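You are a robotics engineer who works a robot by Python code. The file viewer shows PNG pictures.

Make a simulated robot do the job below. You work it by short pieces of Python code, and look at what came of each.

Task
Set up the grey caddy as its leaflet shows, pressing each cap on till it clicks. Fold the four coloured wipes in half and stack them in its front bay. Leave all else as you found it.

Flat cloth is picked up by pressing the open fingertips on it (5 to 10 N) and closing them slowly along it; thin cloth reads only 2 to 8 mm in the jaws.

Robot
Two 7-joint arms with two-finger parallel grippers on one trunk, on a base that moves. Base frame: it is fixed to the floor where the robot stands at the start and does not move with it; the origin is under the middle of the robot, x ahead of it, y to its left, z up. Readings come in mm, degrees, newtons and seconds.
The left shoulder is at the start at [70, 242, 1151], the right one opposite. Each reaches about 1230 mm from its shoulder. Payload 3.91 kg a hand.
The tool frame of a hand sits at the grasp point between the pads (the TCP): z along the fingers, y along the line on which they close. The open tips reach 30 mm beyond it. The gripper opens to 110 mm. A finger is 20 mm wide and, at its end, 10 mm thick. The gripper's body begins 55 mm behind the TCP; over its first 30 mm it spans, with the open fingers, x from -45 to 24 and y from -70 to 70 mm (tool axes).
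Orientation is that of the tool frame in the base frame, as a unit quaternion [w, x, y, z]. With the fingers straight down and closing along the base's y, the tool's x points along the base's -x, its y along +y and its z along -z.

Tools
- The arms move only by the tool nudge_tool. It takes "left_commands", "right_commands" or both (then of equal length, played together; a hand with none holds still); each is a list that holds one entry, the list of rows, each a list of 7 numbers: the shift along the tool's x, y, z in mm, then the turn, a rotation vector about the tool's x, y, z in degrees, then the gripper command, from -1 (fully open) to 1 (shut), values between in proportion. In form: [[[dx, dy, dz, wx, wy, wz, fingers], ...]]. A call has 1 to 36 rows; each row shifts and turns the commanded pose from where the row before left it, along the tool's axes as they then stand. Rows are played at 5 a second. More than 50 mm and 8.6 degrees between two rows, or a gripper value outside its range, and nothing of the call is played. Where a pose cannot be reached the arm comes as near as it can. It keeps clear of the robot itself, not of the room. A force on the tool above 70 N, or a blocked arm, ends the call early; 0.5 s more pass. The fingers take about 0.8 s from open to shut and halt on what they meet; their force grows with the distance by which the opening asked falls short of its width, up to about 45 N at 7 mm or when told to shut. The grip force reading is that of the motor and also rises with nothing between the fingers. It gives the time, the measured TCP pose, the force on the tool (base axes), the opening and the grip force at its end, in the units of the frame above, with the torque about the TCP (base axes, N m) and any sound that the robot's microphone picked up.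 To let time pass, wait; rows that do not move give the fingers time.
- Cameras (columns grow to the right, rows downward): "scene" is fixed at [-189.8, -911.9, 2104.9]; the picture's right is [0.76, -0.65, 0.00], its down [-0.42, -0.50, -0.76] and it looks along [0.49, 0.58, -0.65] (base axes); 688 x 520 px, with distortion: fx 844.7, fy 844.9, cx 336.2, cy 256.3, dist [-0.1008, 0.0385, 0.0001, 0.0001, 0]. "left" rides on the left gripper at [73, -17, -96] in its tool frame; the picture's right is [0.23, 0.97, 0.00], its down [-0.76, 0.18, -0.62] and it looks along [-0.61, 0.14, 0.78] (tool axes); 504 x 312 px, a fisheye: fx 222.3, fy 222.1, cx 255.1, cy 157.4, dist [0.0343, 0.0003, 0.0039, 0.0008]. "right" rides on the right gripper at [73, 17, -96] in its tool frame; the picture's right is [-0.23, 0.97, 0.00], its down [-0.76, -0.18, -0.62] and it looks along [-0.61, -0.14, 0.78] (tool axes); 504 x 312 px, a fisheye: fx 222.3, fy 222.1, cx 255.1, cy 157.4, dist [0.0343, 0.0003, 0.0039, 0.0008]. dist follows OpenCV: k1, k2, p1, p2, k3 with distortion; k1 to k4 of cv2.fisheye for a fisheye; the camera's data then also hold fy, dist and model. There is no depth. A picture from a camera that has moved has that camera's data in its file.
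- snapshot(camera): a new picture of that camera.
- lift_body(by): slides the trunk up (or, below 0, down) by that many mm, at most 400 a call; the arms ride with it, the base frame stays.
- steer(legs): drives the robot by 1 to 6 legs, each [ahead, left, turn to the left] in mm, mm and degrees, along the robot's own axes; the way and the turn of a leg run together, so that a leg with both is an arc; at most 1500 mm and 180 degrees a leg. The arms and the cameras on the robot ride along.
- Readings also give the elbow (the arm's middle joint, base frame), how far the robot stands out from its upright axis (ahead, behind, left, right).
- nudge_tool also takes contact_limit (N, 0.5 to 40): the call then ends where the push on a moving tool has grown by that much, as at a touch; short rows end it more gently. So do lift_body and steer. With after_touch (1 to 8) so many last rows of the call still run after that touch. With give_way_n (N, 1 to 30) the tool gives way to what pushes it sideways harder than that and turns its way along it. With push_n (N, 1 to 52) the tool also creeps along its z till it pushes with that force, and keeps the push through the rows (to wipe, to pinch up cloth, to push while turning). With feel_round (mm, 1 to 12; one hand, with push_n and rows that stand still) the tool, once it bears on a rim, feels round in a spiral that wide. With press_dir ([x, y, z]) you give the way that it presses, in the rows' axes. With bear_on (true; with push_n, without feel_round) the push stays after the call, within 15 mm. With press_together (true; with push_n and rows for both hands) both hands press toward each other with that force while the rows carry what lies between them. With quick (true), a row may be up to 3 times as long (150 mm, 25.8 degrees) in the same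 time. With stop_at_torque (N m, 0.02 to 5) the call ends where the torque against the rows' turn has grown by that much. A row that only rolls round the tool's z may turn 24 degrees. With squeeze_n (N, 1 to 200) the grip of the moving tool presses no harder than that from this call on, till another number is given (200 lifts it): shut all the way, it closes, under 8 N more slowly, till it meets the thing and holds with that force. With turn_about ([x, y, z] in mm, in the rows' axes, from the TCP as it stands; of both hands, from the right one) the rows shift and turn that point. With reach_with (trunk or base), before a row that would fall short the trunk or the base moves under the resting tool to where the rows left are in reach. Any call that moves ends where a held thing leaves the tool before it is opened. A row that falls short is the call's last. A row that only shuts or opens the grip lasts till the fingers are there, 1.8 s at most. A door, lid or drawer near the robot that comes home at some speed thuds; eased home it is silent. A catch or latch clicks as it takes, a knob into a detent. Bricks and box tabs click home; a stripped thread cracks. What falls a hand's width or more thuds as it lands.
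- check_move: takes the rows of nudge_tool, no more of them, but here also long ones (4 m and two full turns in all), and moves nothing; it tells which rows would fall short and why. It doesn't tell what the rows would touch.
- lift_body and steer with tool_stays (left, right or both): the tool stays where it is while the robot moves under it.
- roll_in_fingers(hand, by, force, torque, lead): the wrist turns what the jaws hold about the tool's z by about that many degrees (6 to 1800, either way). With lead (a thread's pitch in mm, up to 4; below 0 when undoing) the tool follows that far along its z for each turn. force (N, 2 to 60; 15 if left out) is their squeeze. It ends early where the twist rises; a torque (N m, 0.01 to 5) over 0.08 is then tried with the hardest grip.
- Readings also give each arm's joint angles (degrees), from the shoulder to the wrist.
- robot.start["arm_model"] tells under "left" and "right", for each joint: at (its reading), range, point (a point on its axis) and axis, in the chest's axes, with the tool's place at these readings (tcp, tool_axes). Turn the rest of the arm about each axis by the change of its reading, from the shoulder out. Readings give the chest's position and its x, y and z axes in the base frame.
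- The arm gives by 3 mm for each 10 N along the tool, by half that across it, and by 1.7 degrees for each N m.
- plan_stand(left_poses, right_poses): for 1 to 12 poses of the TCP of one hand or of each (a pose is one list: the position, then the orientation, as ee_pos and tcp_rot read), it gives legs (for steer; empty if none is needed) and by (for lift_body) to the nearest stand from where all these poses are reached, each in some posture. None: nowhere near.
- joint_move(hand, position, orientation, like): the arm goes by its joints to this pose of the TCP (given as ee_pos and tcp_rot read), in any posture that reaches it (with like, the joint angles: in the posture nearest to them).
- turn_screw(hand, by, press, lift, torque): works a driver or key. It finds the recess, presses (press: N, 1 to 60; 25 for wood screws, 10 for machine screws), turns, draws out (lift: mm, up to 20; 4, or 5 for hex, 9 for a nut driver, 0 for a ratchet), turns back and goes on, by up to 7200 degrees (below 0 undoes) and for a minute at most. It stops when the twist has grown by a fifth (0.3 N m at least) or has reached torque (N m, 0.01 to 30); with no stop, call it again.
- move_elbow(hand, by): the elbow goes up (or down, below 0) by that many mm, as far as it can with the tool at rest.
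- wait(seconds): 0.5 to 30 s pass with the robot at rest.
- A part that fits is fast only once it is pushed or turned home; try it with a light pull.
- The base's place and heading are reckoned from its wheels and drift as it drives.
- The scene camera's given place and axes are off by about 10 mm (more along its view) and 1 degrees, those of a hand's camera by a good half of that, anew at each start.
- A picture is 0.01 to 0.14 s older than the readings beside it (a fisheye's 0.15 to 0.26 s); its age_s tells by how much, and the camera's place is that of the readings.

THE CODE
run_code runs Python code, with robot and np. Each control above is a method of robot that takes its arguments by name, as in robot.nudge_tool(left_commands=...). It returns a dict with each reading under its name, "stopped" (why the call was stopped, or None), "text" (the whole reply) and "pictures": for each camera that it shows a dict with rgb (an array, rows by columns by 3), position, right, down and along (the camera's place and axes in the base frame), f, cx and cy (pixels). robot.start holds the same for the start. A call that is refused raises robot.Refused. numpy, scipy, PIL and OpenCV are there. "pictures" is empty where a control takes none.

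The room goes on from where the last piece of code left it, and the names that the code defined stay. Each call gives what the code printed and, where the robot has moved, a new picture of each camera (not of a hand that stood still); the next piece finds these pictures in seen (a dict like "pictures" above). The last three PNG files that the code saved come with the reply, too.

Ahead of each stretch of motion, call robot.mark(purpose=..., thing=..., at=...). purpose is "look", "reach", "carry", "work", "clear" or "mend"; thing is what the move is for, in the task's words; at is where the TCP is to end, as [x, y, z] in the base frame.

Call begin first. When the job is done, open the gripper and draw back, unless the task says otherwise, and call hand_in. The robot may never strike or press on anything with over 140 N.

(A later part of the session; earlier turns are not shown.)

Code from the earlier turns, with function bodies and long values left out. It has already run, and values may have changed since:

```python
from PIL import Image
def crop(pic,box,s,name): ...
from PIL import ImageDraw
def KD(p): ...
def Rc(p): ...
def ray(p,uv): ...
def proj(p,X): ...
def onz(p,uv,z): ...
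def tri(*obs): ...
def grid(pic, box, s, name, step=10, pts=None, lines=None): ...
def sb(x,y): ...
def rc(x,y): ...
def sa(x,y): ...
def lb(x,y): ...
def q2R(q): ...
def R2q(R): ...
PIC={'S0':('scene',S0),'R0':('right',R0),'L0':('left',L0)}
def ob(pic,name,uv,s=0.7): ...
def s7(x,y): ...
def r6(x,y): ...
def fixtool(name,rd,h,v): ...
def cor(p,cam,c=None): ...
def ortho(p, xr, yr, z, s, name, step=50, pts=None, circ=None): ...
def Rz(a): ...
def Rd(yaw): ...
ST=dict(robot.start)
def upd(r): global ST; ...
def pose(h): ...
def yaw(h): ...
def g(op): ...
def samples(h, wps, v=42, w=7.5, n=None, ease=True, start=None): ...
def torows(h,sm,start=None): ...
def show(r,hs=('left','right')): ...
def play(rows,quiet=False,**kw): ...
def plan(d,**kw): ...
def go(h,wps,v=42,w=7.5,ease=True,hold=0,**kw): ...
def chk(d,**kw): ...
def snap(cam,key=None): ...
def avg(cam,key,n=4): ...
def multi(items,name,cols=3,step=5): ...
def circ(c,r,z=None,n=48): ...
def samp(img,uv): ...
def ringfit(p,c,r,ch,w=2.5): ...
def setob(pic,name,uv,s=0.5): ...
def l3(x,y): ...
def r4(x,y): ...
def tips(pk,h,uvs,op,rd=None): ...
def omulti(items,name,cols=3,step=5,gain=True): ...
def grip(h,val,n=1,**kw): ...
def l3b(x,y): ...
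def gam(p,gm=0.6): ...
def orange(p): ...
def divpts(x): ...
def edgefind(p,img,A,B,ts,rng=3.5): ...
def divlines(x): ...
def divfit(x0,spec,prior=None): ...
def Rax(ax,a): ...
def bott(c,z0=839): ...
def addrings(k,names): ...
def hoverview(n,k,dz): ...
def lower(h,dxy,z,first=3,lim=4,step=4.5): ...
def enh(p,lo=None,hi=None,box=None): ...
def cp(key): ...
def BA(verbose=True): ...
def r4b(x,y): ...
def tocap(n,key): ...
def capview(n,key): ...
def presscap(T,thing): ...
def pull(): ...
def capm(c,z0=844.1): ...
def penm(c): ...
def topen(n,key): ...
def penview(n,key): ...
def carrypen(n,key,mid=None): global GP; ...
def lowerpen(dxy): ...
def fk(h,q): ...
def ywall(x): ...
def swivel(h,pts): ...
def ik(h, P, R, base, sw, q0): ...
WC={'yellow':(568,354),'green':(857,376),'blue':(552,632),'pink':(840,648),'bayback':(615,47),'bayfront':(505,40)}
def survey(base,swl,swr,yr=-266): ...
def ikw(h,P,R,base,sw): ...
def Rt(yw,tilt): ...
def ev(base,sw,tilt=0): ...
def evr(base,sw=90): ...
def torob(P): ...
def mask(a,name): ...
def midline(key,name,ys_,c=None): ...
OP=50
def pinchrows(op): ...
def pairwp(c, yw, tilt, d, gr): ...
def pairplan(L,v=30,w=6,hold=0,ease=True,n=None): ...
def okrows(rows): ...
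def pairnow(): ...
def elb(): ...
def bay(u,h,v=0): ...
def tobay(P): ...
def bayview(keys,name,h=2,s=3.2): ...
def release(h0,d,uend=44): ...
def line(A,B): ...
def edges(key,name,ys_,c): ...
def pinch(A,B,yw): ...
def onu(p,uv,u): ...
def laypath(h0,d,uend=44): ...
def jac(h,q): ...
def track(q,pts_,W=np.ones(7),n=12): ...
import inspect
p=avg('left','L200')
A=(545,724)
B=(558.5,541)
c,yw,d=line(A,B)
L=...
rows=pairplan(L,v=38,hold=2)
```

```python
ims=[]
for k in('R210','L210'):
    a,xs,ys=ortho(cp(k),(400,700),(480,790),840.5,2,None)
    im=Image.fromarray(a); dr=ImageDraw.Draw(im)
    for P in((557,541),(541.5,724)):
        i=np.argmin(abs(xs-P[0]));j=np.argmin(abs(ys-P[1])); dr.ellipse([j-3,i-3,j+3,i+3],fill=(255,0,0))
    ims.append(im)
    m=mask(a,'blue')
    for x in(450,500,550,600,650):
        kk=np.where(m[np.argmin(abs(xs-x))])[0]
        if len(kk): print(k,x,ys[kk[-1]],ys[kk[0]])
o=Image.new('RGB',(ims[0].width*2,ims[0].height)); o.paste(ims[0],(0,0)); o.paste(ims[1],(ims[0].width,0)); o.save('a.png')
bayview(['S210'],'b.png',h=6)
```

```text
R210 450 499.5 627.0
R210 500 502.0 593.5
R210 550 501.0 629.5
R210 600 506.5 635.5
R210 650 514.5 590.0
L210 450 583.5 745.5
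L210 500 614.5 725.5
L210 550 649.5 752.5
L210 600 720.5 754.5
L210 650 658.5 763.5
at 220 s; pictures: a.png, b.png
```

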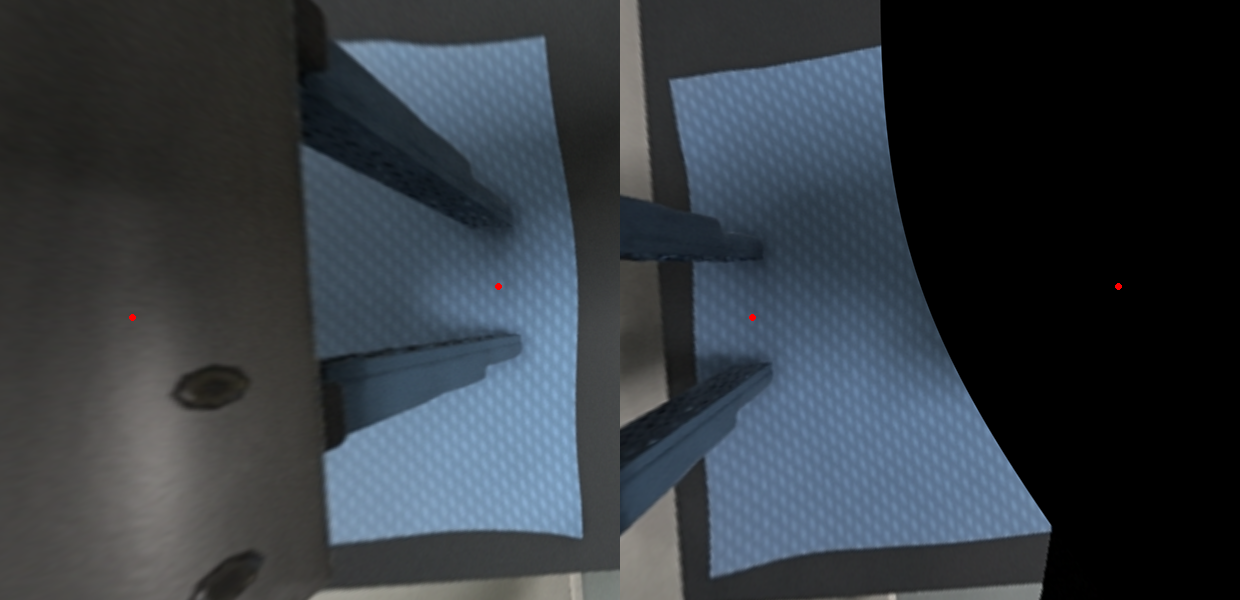

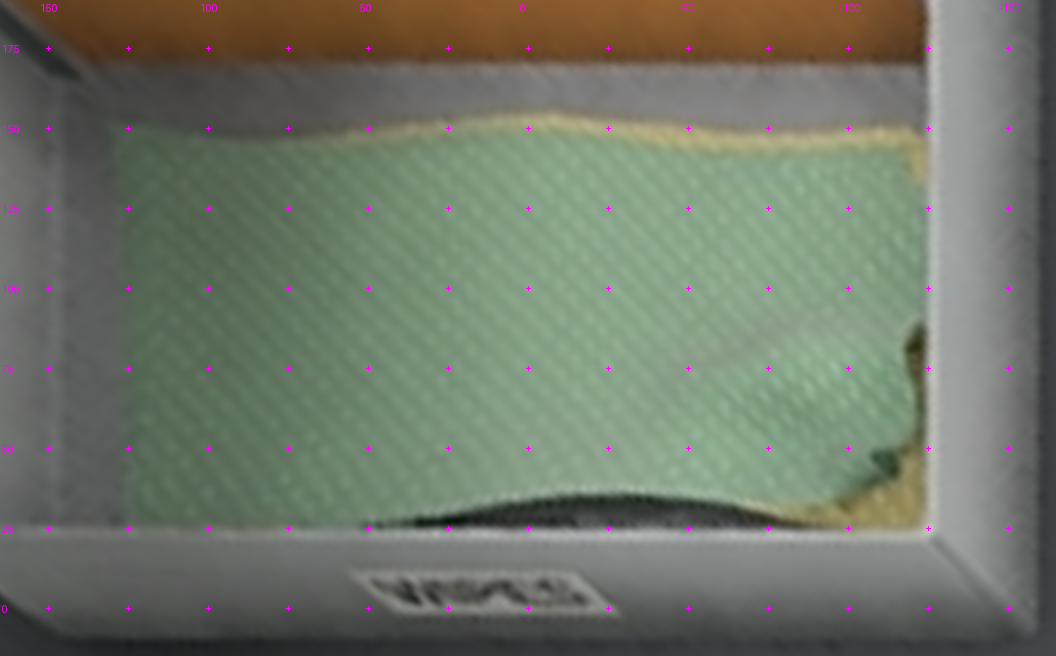

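```python
A=(541,720);B=(555.8,536.5)
c,yw,d=line(A,B); print(c,yw,d)
robot.mark(purpose='work',thing='blue wipe',at=[541,720,871])
r=pinch(A,B,yw)
pr=avg('right','R211');pl=avg('left','L211')
o=Image.new('RGB',(1008,1248)); o.paste(Image.fromarray(gam(pr,.8)['rgb']).resize((1008,624),Image.LANCZOS),(0,0)); o.paste(Image.fromarray(gam(pl,.8)['rgb']).resize((1008,624),Image.LANCZOS),(0,624)); o.save('a.png')
```

```text
[548.4  628.25   0.  ] 94.61114967478244 92.047935881257
t 225.4 stopped: None
  left [541.9 719.9 871.2] yaw 94.3 tilt [-0.2  0.2] F [1.5, 1.5, 5.8] T [-0.02, -0.05, 0.0] op 2.0 gf 44.7 elb [55.0, 597.0, 1004.0] q [3.6, 28.6, -3.9, 100.6, 28.9, -100.9, 82.8]
  right [555.  537.5 871.3] yaw 94.8 tilt [-0.3 -0. ] F [-1.3, -0.4, 7.2] T [-0.06, 0.07, -0.02] op 1.8 gf 45.3 elb [606.0, 36.0, 1103.0] q [46.0, 1.2, -83.5, 82.7, 45.8, -88.5, 4.6]
  > left_mean force: [0.3, 0.15, 6.61]
  > right_mean force: [0.58, -0.18, 6.67]
  > left joints allow a turn about the tool's z of: [280.0, -130.0]
  > right joints allow a turn about the tool's z of: [140.0, -190.0]
at 225 s; pictures: scene, right, left, a.png
```

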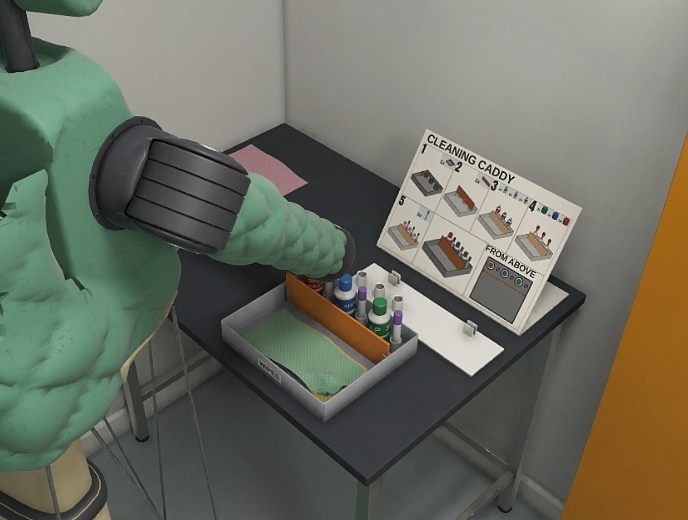

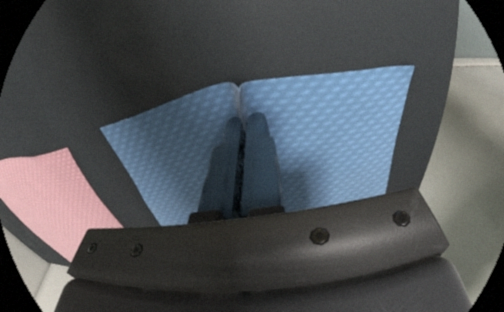

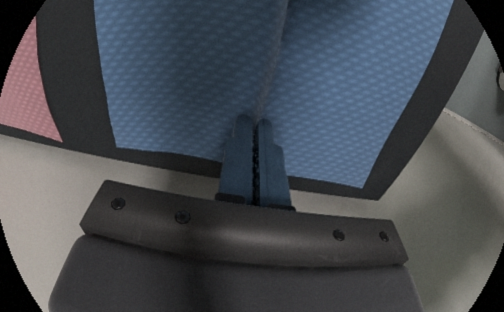

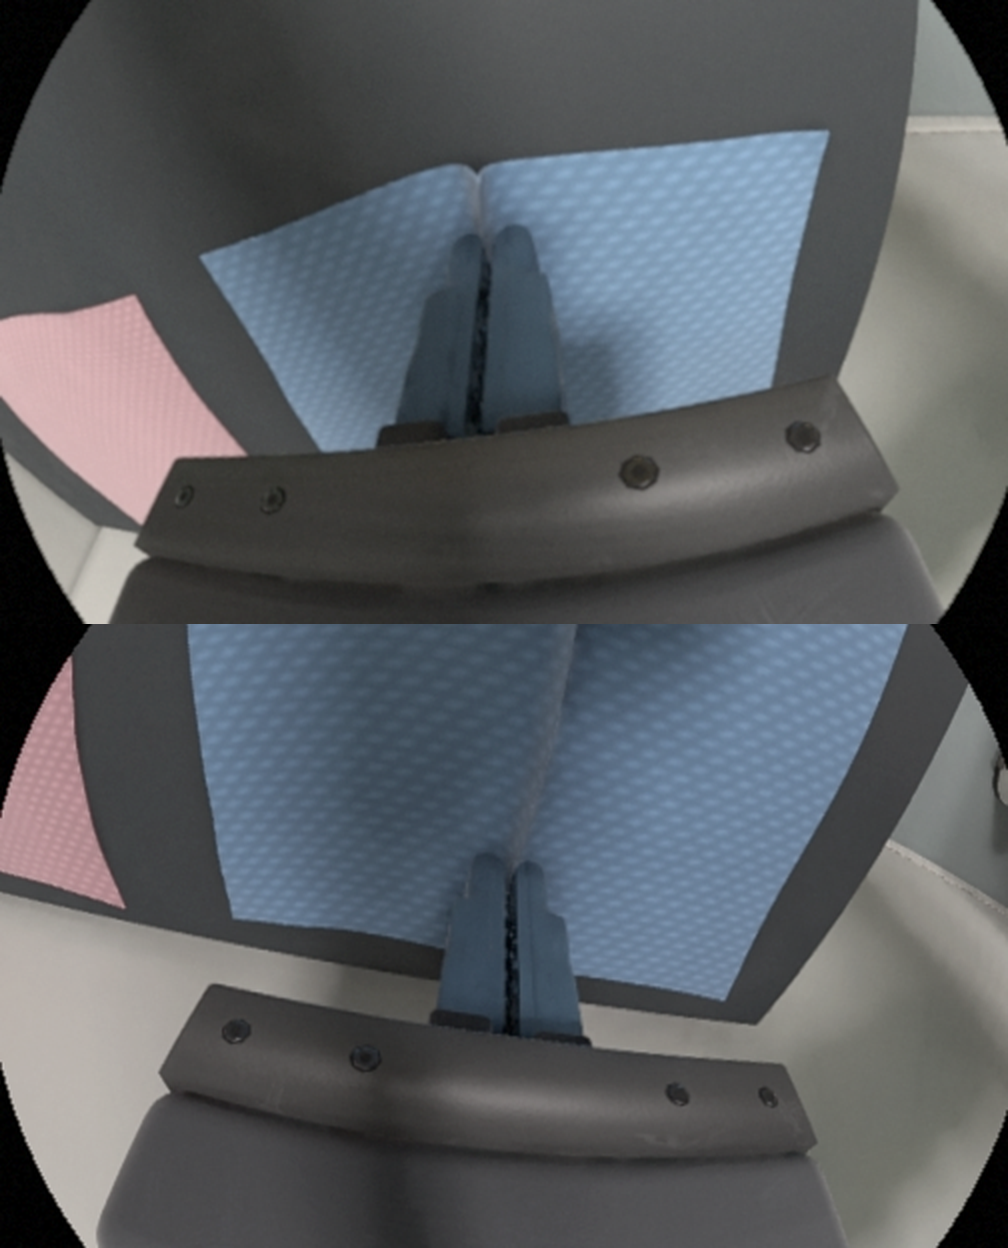

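```python
c,yw,d=pairnow(); print(c,yw,d)
d+=0.7
L=[(c+[0,0,60],yw,2,d,1),(c+[1,-12,125],yw,7,d,1),(np.array([556,520,1015.]),94.25,13,d,1)]
L2=[(bay(122,179,130),94.25,14,d,1),(bay(135,174,20),94.25,13,d,1),(bay(157,149,0),94.25,12,d,1)]
q=track(ST['left_joint angles'],[(pairwp(*l)['left'][0],pairwp(*l)['left'][1]) for l in L+L2+laypath(9,d,43)])
rows=pairplan(L,v=22,hold=2)
if okrows(rows):
    robot.mark(purpose='work',thing='blue wipe',at=pairwp(*L[-1])['left'][0].round().tolist())
    play(rows); elb()
    pr=avg('right','R212');pl=avg('left','L212')
    o=Image.new('RGB',(1008,1248)); o.paste(Image.fromarray(gam(pr,.8)['rgb']).resize((1008,624),Image.LANCZOS),(0,0)); o.paste(Image.fromarray(gam(pl,.8)['rgb']).resize((1008,624),Image.LANCZOS),(0,624)); o.save('a.png')
print(pairnow())
```

```text
[548.32 628.74 841.25] 94.08047040366294 91.47624968317164
[541. 721. 931.] [   4.   30.   -1.  106.   32. -105.   83.] sw 35 wall 153
[539. 708. 996.] [   4.   30.    2.  113.   34. -107.   85.] sw 34 wall 150
[ 542.  611. 1044.] [   3.   26.   -1.  124.   31. -110.   92.] sw 29 wall 189
[ 575.  268. 1051.] [   6.    7.  -34.  130.    5. -118.  112.] sw 10 wall 365
[ 596.  160. 1046.] [   7.   -1.  -43.  124.   -1. -119.  117.] sw 5 wall 436
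[ 620.  141. 1021.] [   8.   -2.  -43.  119.   -2. -116.  117.] sw 5 wall 448
[ 628.  142. 1003.] [   8.   -2.  -43.  117.   -1. -114.  117.] sw 5 wall 446
[618. 141. 989.] [   6.   -1.  -44.  117.   -2. -112.  117.] sw 5 wall 441
[588. 139. 961.] [   3.    1.  -45.  119.   -3. -109.  118.] sw 4 wall 431
[546. 136. 922.] [  -2.    4.  -46.  119.   -4. -106.  119.] sw 3 wall 417
[508. 133. 889.] [  -5.    6.  -48.  120.   -5. -103.  121.] sw 1 wall 406
15 every row is in reach
t 228.6 stopped: None
  left [ 542.1  611.8 1043.7] yaw 94.5 tilt [12.5  0.7] F [0.4, -2.6, -0.1] T [-0.13, 0.03, -0.03] op 2.0 gf 45.0 elb [37.0, 643.0, 1034.0] q [3.8, 35.0, -8.0, 124.7, 37.4, -104.3, 101.6]
  right [ 555.7  427.3 1044.1] yaw 94.3 tilt [13.1  0.9] F [0.1, 2.9, 0.0] T [0.06, 0.07, 0.0] op 1.8 gf 45.1 elb [684.0, -45.0, 1167.0] q [54.3, 12.1, -84.1, 111.7, 43.3, -104.3, 17.6]
  > left_mean force: [0.48, -3.09, -0.27]
  > right_mean force: [0.07, 3.08, 0.12]
  > left joints allow a turn about the tool's z of: [300.0, -90.0]
  > right joints allow a turn about the tool's z of: [170.0, -210.0]
left elbow to wall 114 swivel 40
(array([ 555.59,  519.98, 1014.66]), np.float64(94.32008581774828), np.float64(92.47150703854523))
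at 229 s; pictures: scene, right, left, a.png
```

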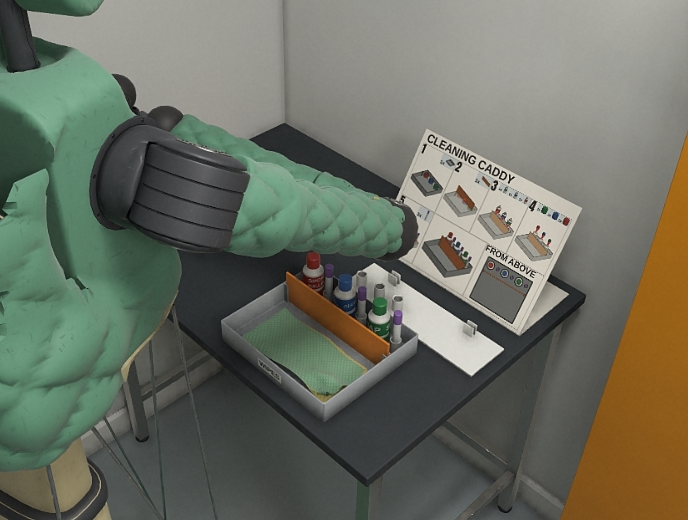

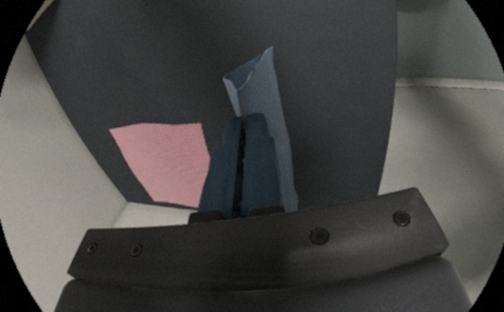

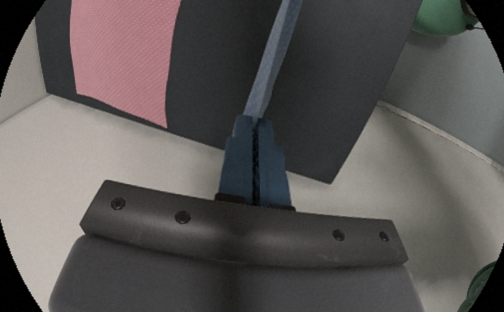

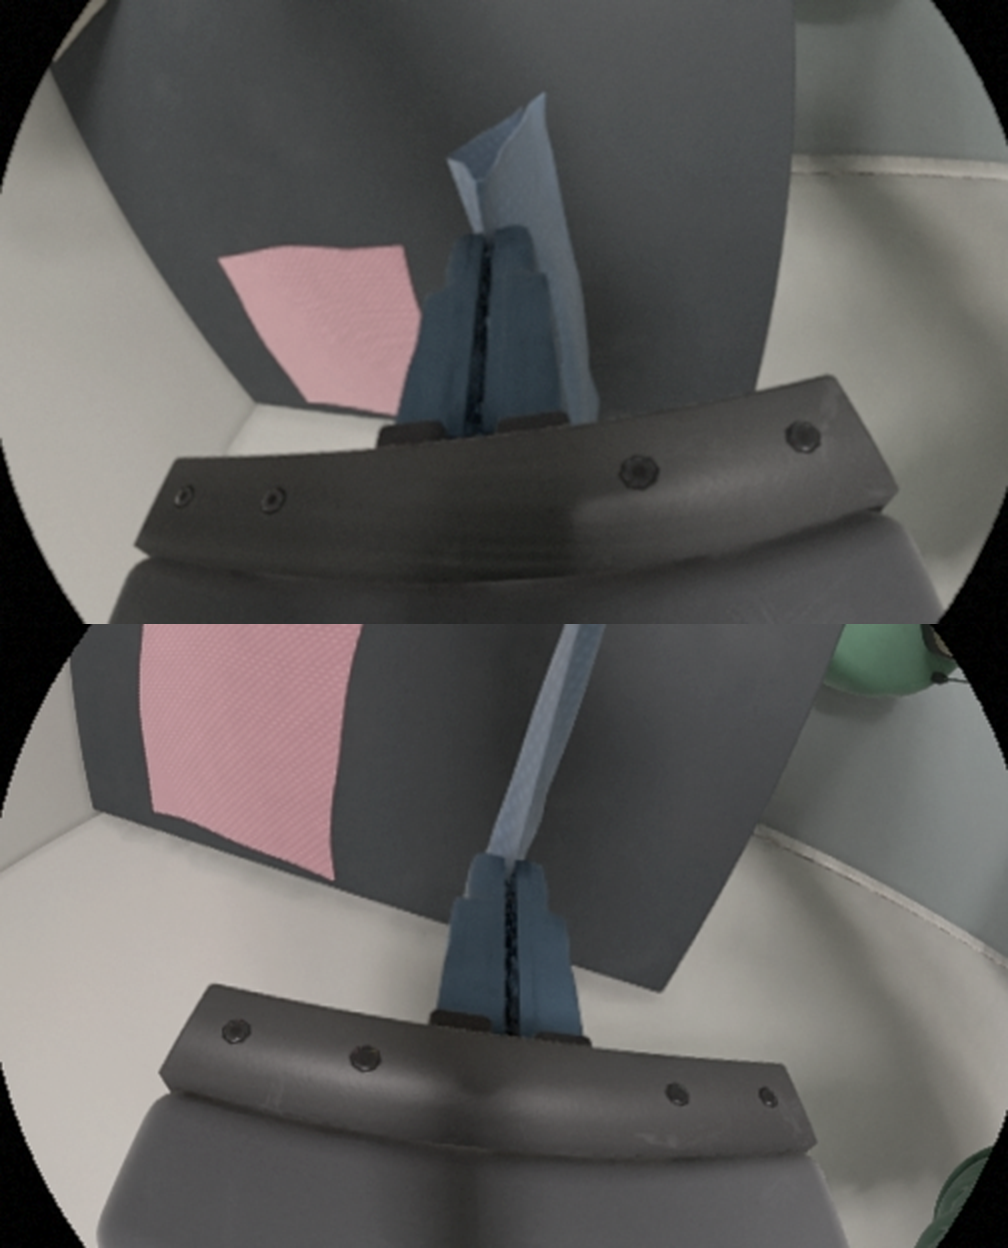

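```python
c,yw,d=pairnow()
h0=9
L2=[(bay(120,179,130),94.25,13,d,1),(bay(135,174,20),94.25,12,d,1),(bay(157,140+h0,0),94.25,12,d,1)]
q=track(ST['left_joint angles'],[(pairwp(*l)['left'][0],pairwp(*l)['left'][1]) for l in L2])
rows=pairplan(L2,v=26,hold=3)
if okrows(rows):
    robot.mark(purpose='carry',thing='blue wipe',at=pairwp(*laypath(h0,d,43)[-1])['left'][0].round().tolist())
    play(rows); elb()
    pr=avg('right','R213');pl=avg('left','L213');ps=avg('scene','S213')
    o=Image.new('RGB',(1008,1248)); o.paste(Image.fromarray(gam(pr,.8)['rgb']).resize((1008,624),Image.LANCZOS),(0,0)); o.paste(Image.fromarray(gam(pl,.8)['rgb']).resize((1008,624),Image.LANCZOS),(0,624)); o.save('a.png')
print(pairnow(), tobay(pairnow()[0]))
```

```text
[ 573.  268. 1051.] [  11.   13.  -39.  130.   14. -118.  121.] sw 19 wall 299
[ 597.  160. 1046.] [  13.    4.  -47.  124.    7. -119.  126.] sw 14 wall 378
[ 620.  142. 1021.] [  13.    3.  -49.  119.    7. -116.  126.] sw 14 wall 389
24 every row is in reach
t 233.7 stopped: None
  left [ 619.6  139.5 1021.8] yaw 93.9 tilt [12.1  0.8] F [0.5, -3.3, -0.4] T [-0.17, 0.02, -0.03] op 2.0 gf 45.0 elb [273.0, 474.0, 990.0] q [23.1, 10.3, -58.2, 119.2, 17.9, -112.1, 139.7]
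  right [ 631.6  -45.5 1019.5] yaw 94.0 tilt [11.9  1.2] F [0.2, 4.0, 0.4] T [0.05, 0.09, 0.02] op 1.8 gf 44.8 elb [567.0, -534.0, 1330.0] q [46.6, 70.2, -83.9, 138.8, 41.0, -78.1, 0.2]
  > left_mean force: [0.64, -3.15, -0.51]
  > right_mean force: [0.43, 3.84, 0.25]
  > left joints allow a turn about the tool's z of: [360.0, -60.0]
  > right joints allow a turn about the tool's z of: [180.0, -180.0]
left elbow to wall 300 swivel 28
(array([631.89,  47.53, 991.32]), np.float64(93.67620240950193), np.float64(92.5919751985153)) [155.26  -2.15 148.32]
at 234 s; pictures: scene, right, left, a.png
```

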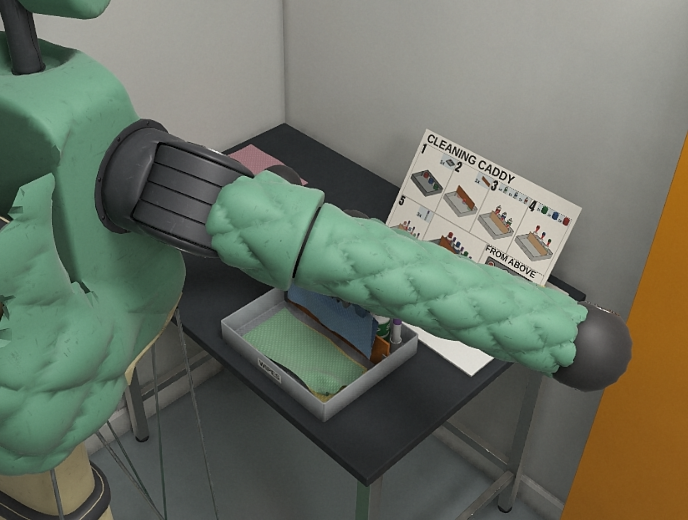

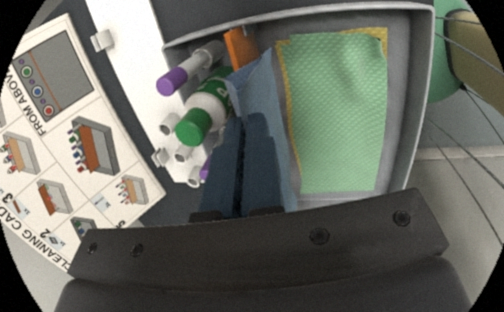

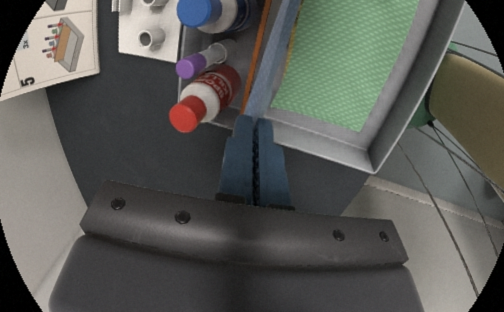

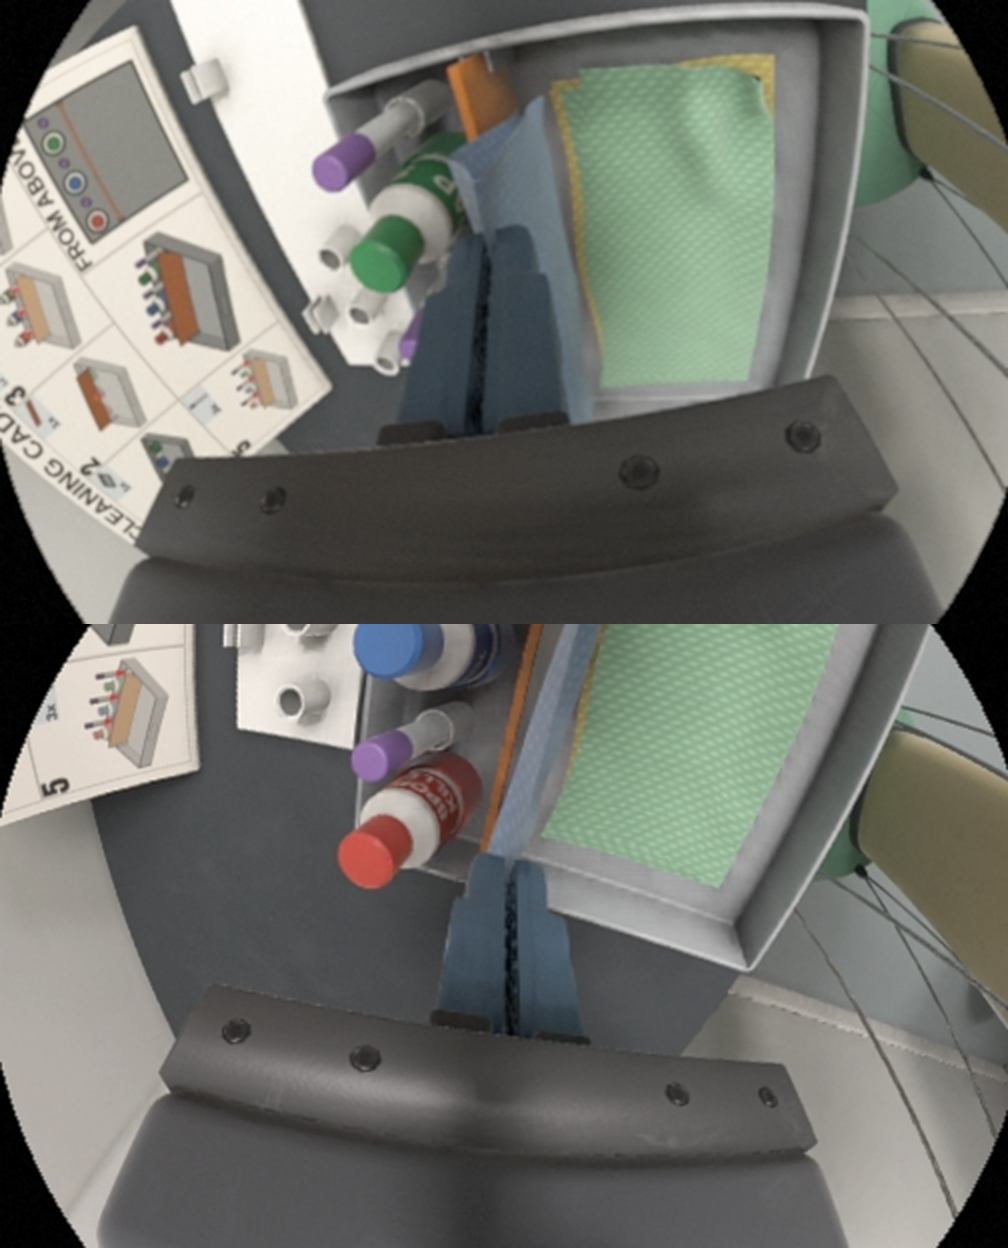

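```python
p=PIC['S213'][1]; Image.fromarray(gam(p,.8)['rgb'][250:430,210:430]).resize((1320,1080),Image.LANCZOS).save('a.png')
bayview(['R213','L213'],'b.png',h=6)
```

```text
at 234 s; pictures: a.png, b.png
```

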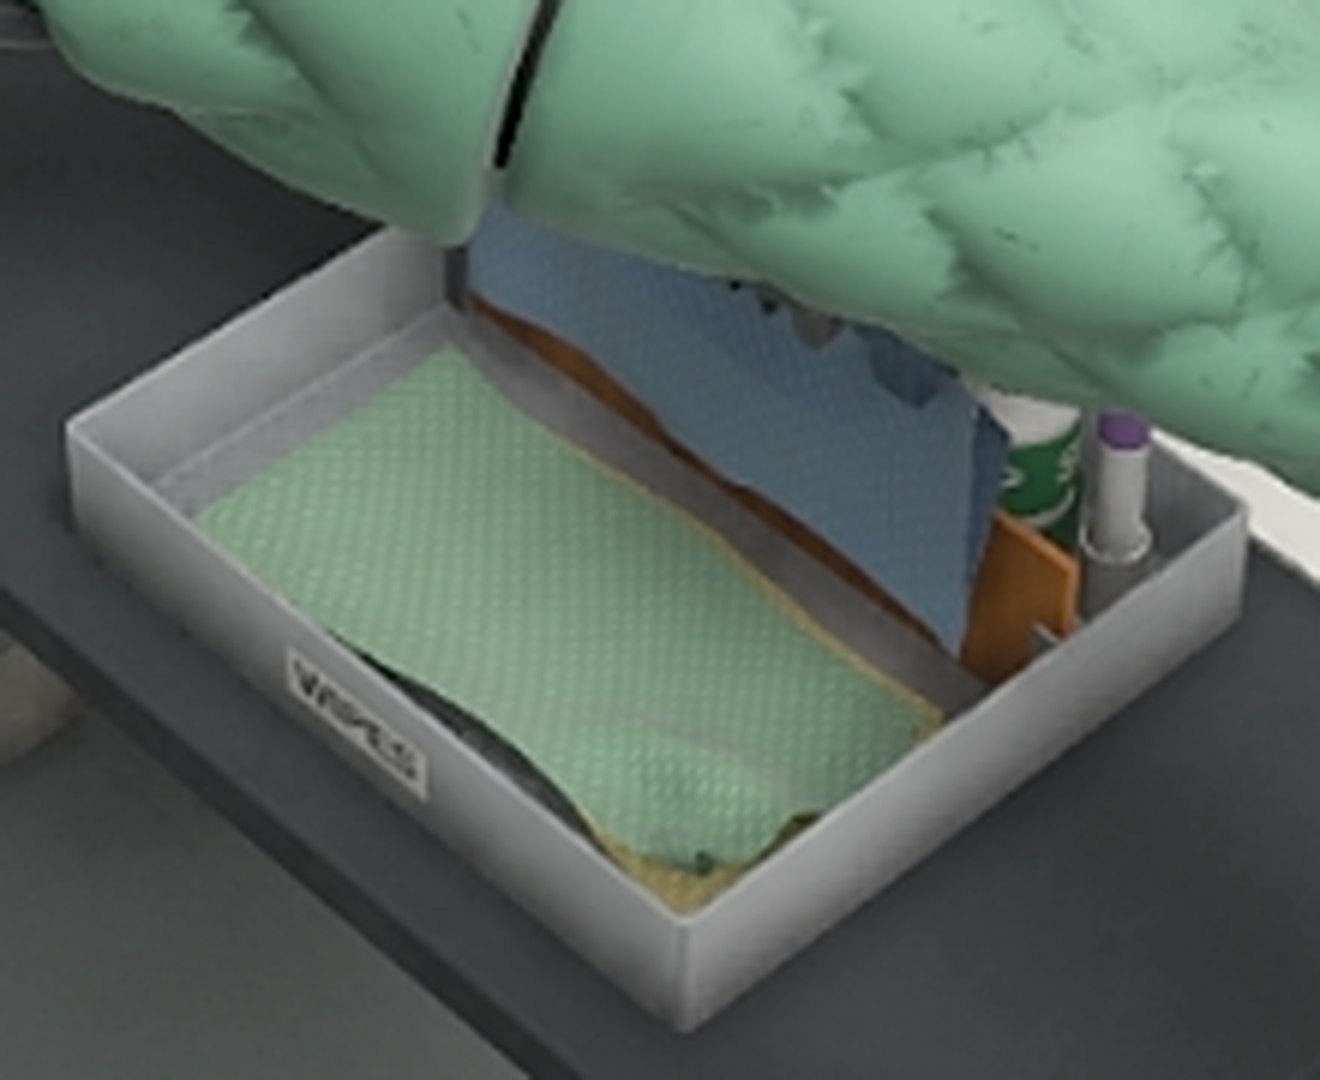

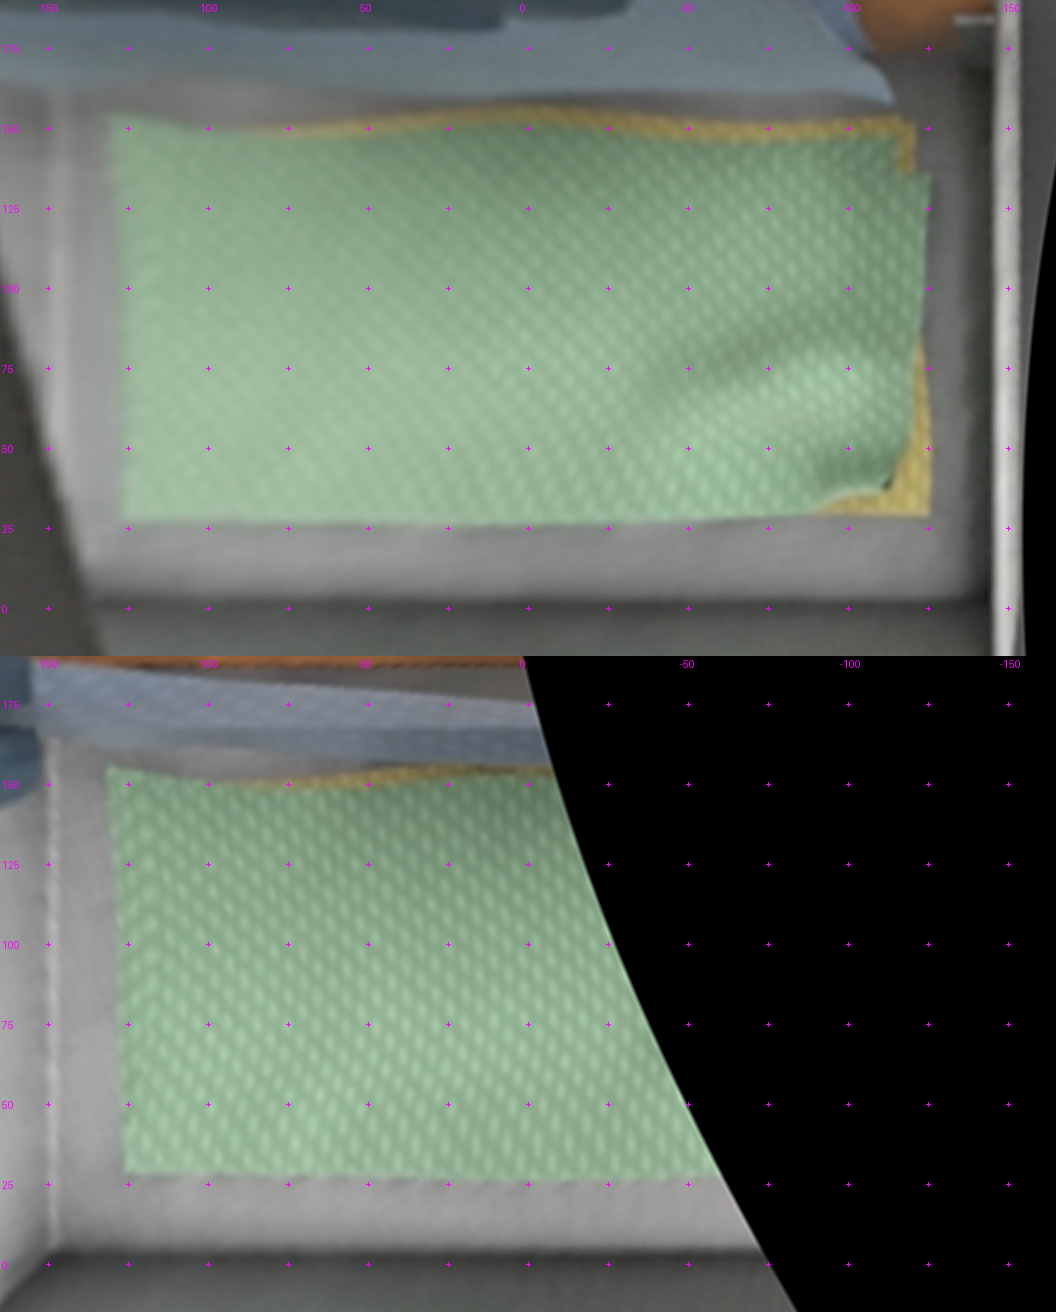

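```python
c,yw,d=pairnow()
Lp=laypath(h0,d,43); Lp[0]=(bay(163,122+h0),94.25,12,d,1); Lp[1]=(bay(153.5,108+h0),94.25,12,d,1)
rows=pairplan(Lp,v=10,hold=2)
if okrows(rows):
    play(rows); elb()
    pr=avg('right','R214');pl=avg('left','L214');ps=avg('scene','S214')
    o=Image.new('RGB',(1008,1248)); o.paste(Image.fromarray(gam(pr,.8)['rgb']).resize((1008,624),Image.LANCZOS),(0,0)); o.paste(Image.fromarray(gam(pl,.8)['rgb']).resize((1008,624),Image.LANCZOS),(0,624)); o.save('a.png')
    bayview(['R214','L214'],'b.png',h=9)
print(pairnow(), tobay(pairnow()[0]))
```

```text
23 every row is in reach
t 239.1 stopped: None
  left [508.4 133.  888.3] yaw 94.3 tilt [9.9 0.6] F [0.6, -3.5, -0.2] T [-0.13, 0.02, -0.02] op 2.0 gf 45.1 elb [150.0, 500.0, 965.0] q [11.8, 17.7, -64.8, 119.1, 10.6, -100.8, 142.7]
  right [522.4 -51.7 889. ] yaw 94.4 tilt [10.   0.7] F [0.0, 3.6, 0.7] T [0.13, 0.03, 0.02] op 1.8 gf 45.1 elb [546.0, -517.0, 1256.0] q [33.9, 64.7, -92.3, 135.0, 22.7, -74.3, 8.8]
  > left_mean force: [0.75, -3.39, -0.25]
  > right_mean force: [0.19, 3.79, 0.77]
  > left joints allow a turn about the tool's z of: [360.0, -60.0]
  > right joints allow a turn about the tool's z of: [250.0, -210.0]
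left elbow to wall 265 swivel 25
(array([520.61,  41.  , 859.11]), np.float64(94.34684610060985), np.float64(92.59346332660273)) [43.8  -0.42 16.11]
at 239 s; pictures: scene, right, left, a.png, b.png
```

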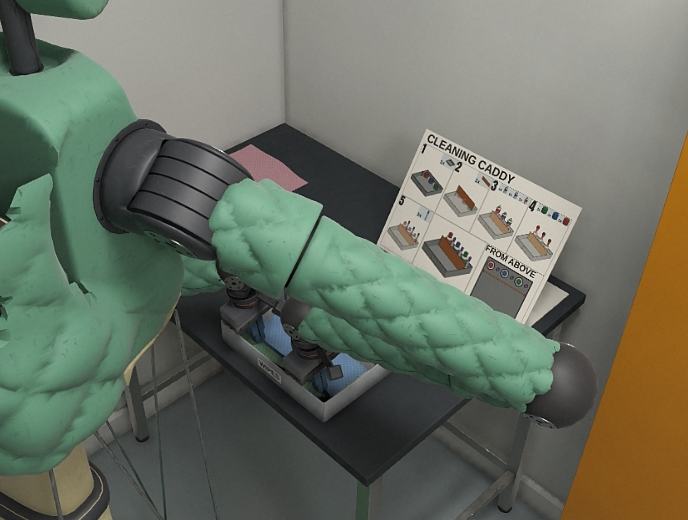

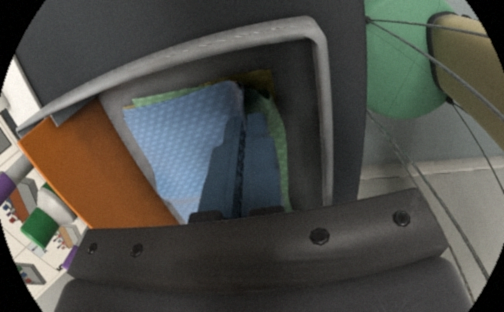

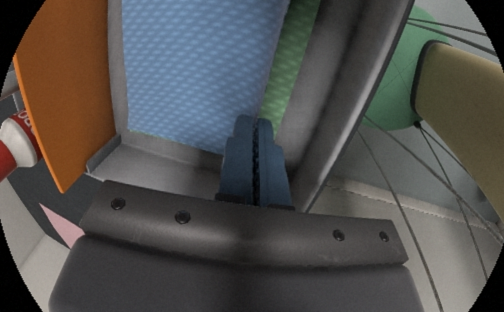

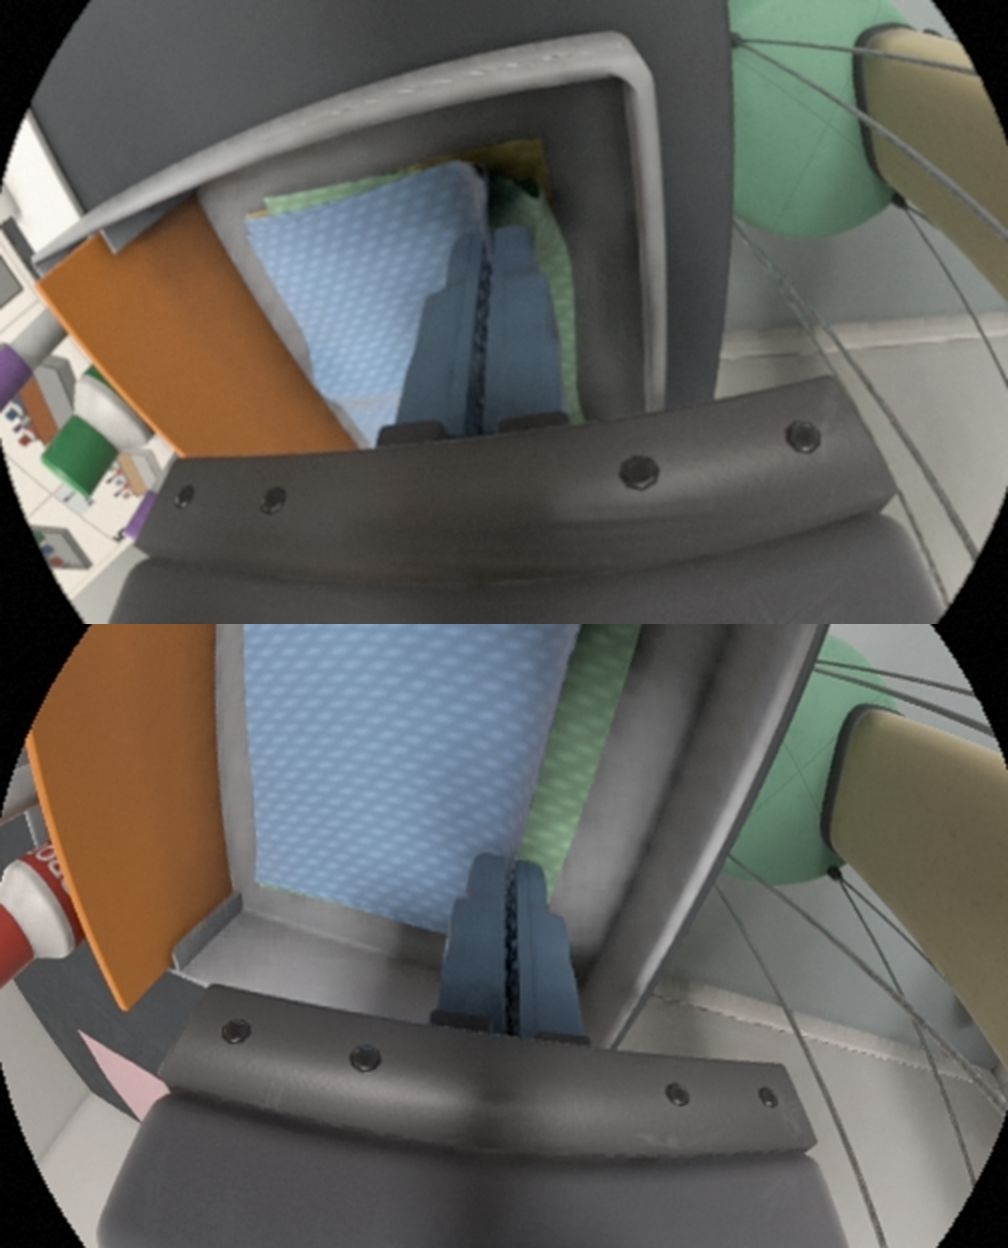

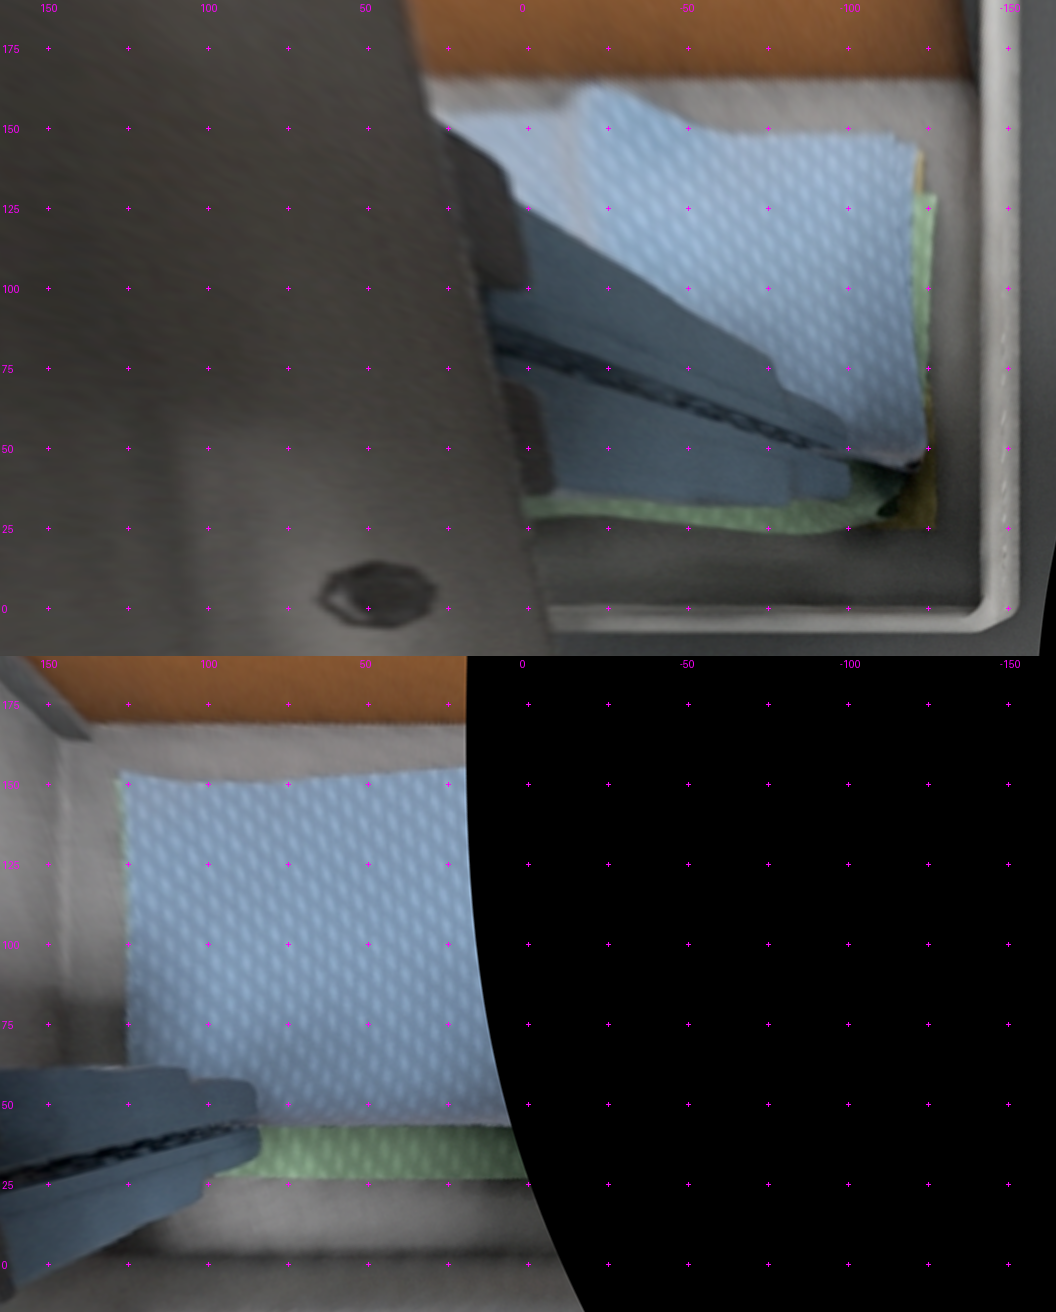

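```python
robot.mark(purpose='clear',thing='blue wipe',at=pairwp(bay(39,99),94.25,10,d,0)['left'][0].round().tolist())
Lr=release(h0,d,43)
play(pairplan(Lr,v=18,hold=2)); elb()
pr=avg('right','R215');pl=avg('left','L215');ps=avg('scene','S215')
o=Image.new('RGB',(1008,1248)); o.paste(Image.fromarray(gam(pr,.8)['rgb']).resize((1008,624),Image.LANCZOS),(0,0)); o.paste(Image.fromarray(gam(pl,.8)['rgb']).resize((1008,624),Image.LANCZOS),(0,624)); o.save('a.png')
bayview(['R215','L215'],'b.png',h=9)
```

```text
t 242.9 stopped: None
  left [503.1 132.  971.3] yaw 94.2 tilt [10.2  1.1] F [0.4, 0.3, -0.5] T [-0.06, 0.02, -0.01] op 23.0 gf 0.1 elb [175.0, 491.0, 967.0] q [13.9, 15.8, -63.5, 126.4, 12.3, -110.9, 143.5]
  right [517.2 -51.  971.1] yaw 94.0 tilt [9.8 0.8] F [0.3, 0.2, 0.1] T [-0.01, 0.02, -0.01] op 23.8 gf 0.0 elb [547.0, -532.0, 1288.0] q [37.0, 68.1, -89.5, 143.6, 28.1, -80.0, 8.9]
  > left_mean force: [0.31, 0.41, -0.43]
  > right_mean force: [0.44, 0.07, 0.17]
  > left joints allow a turn about the tool's z of: [360.0, -60.0]
  > right joints allow a turn about the tool's z of: [250.0, -200.0]
left elbow to wall 276 swivel 25
at 243 s; pictures: scene, right, left, a.png, b.png
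```

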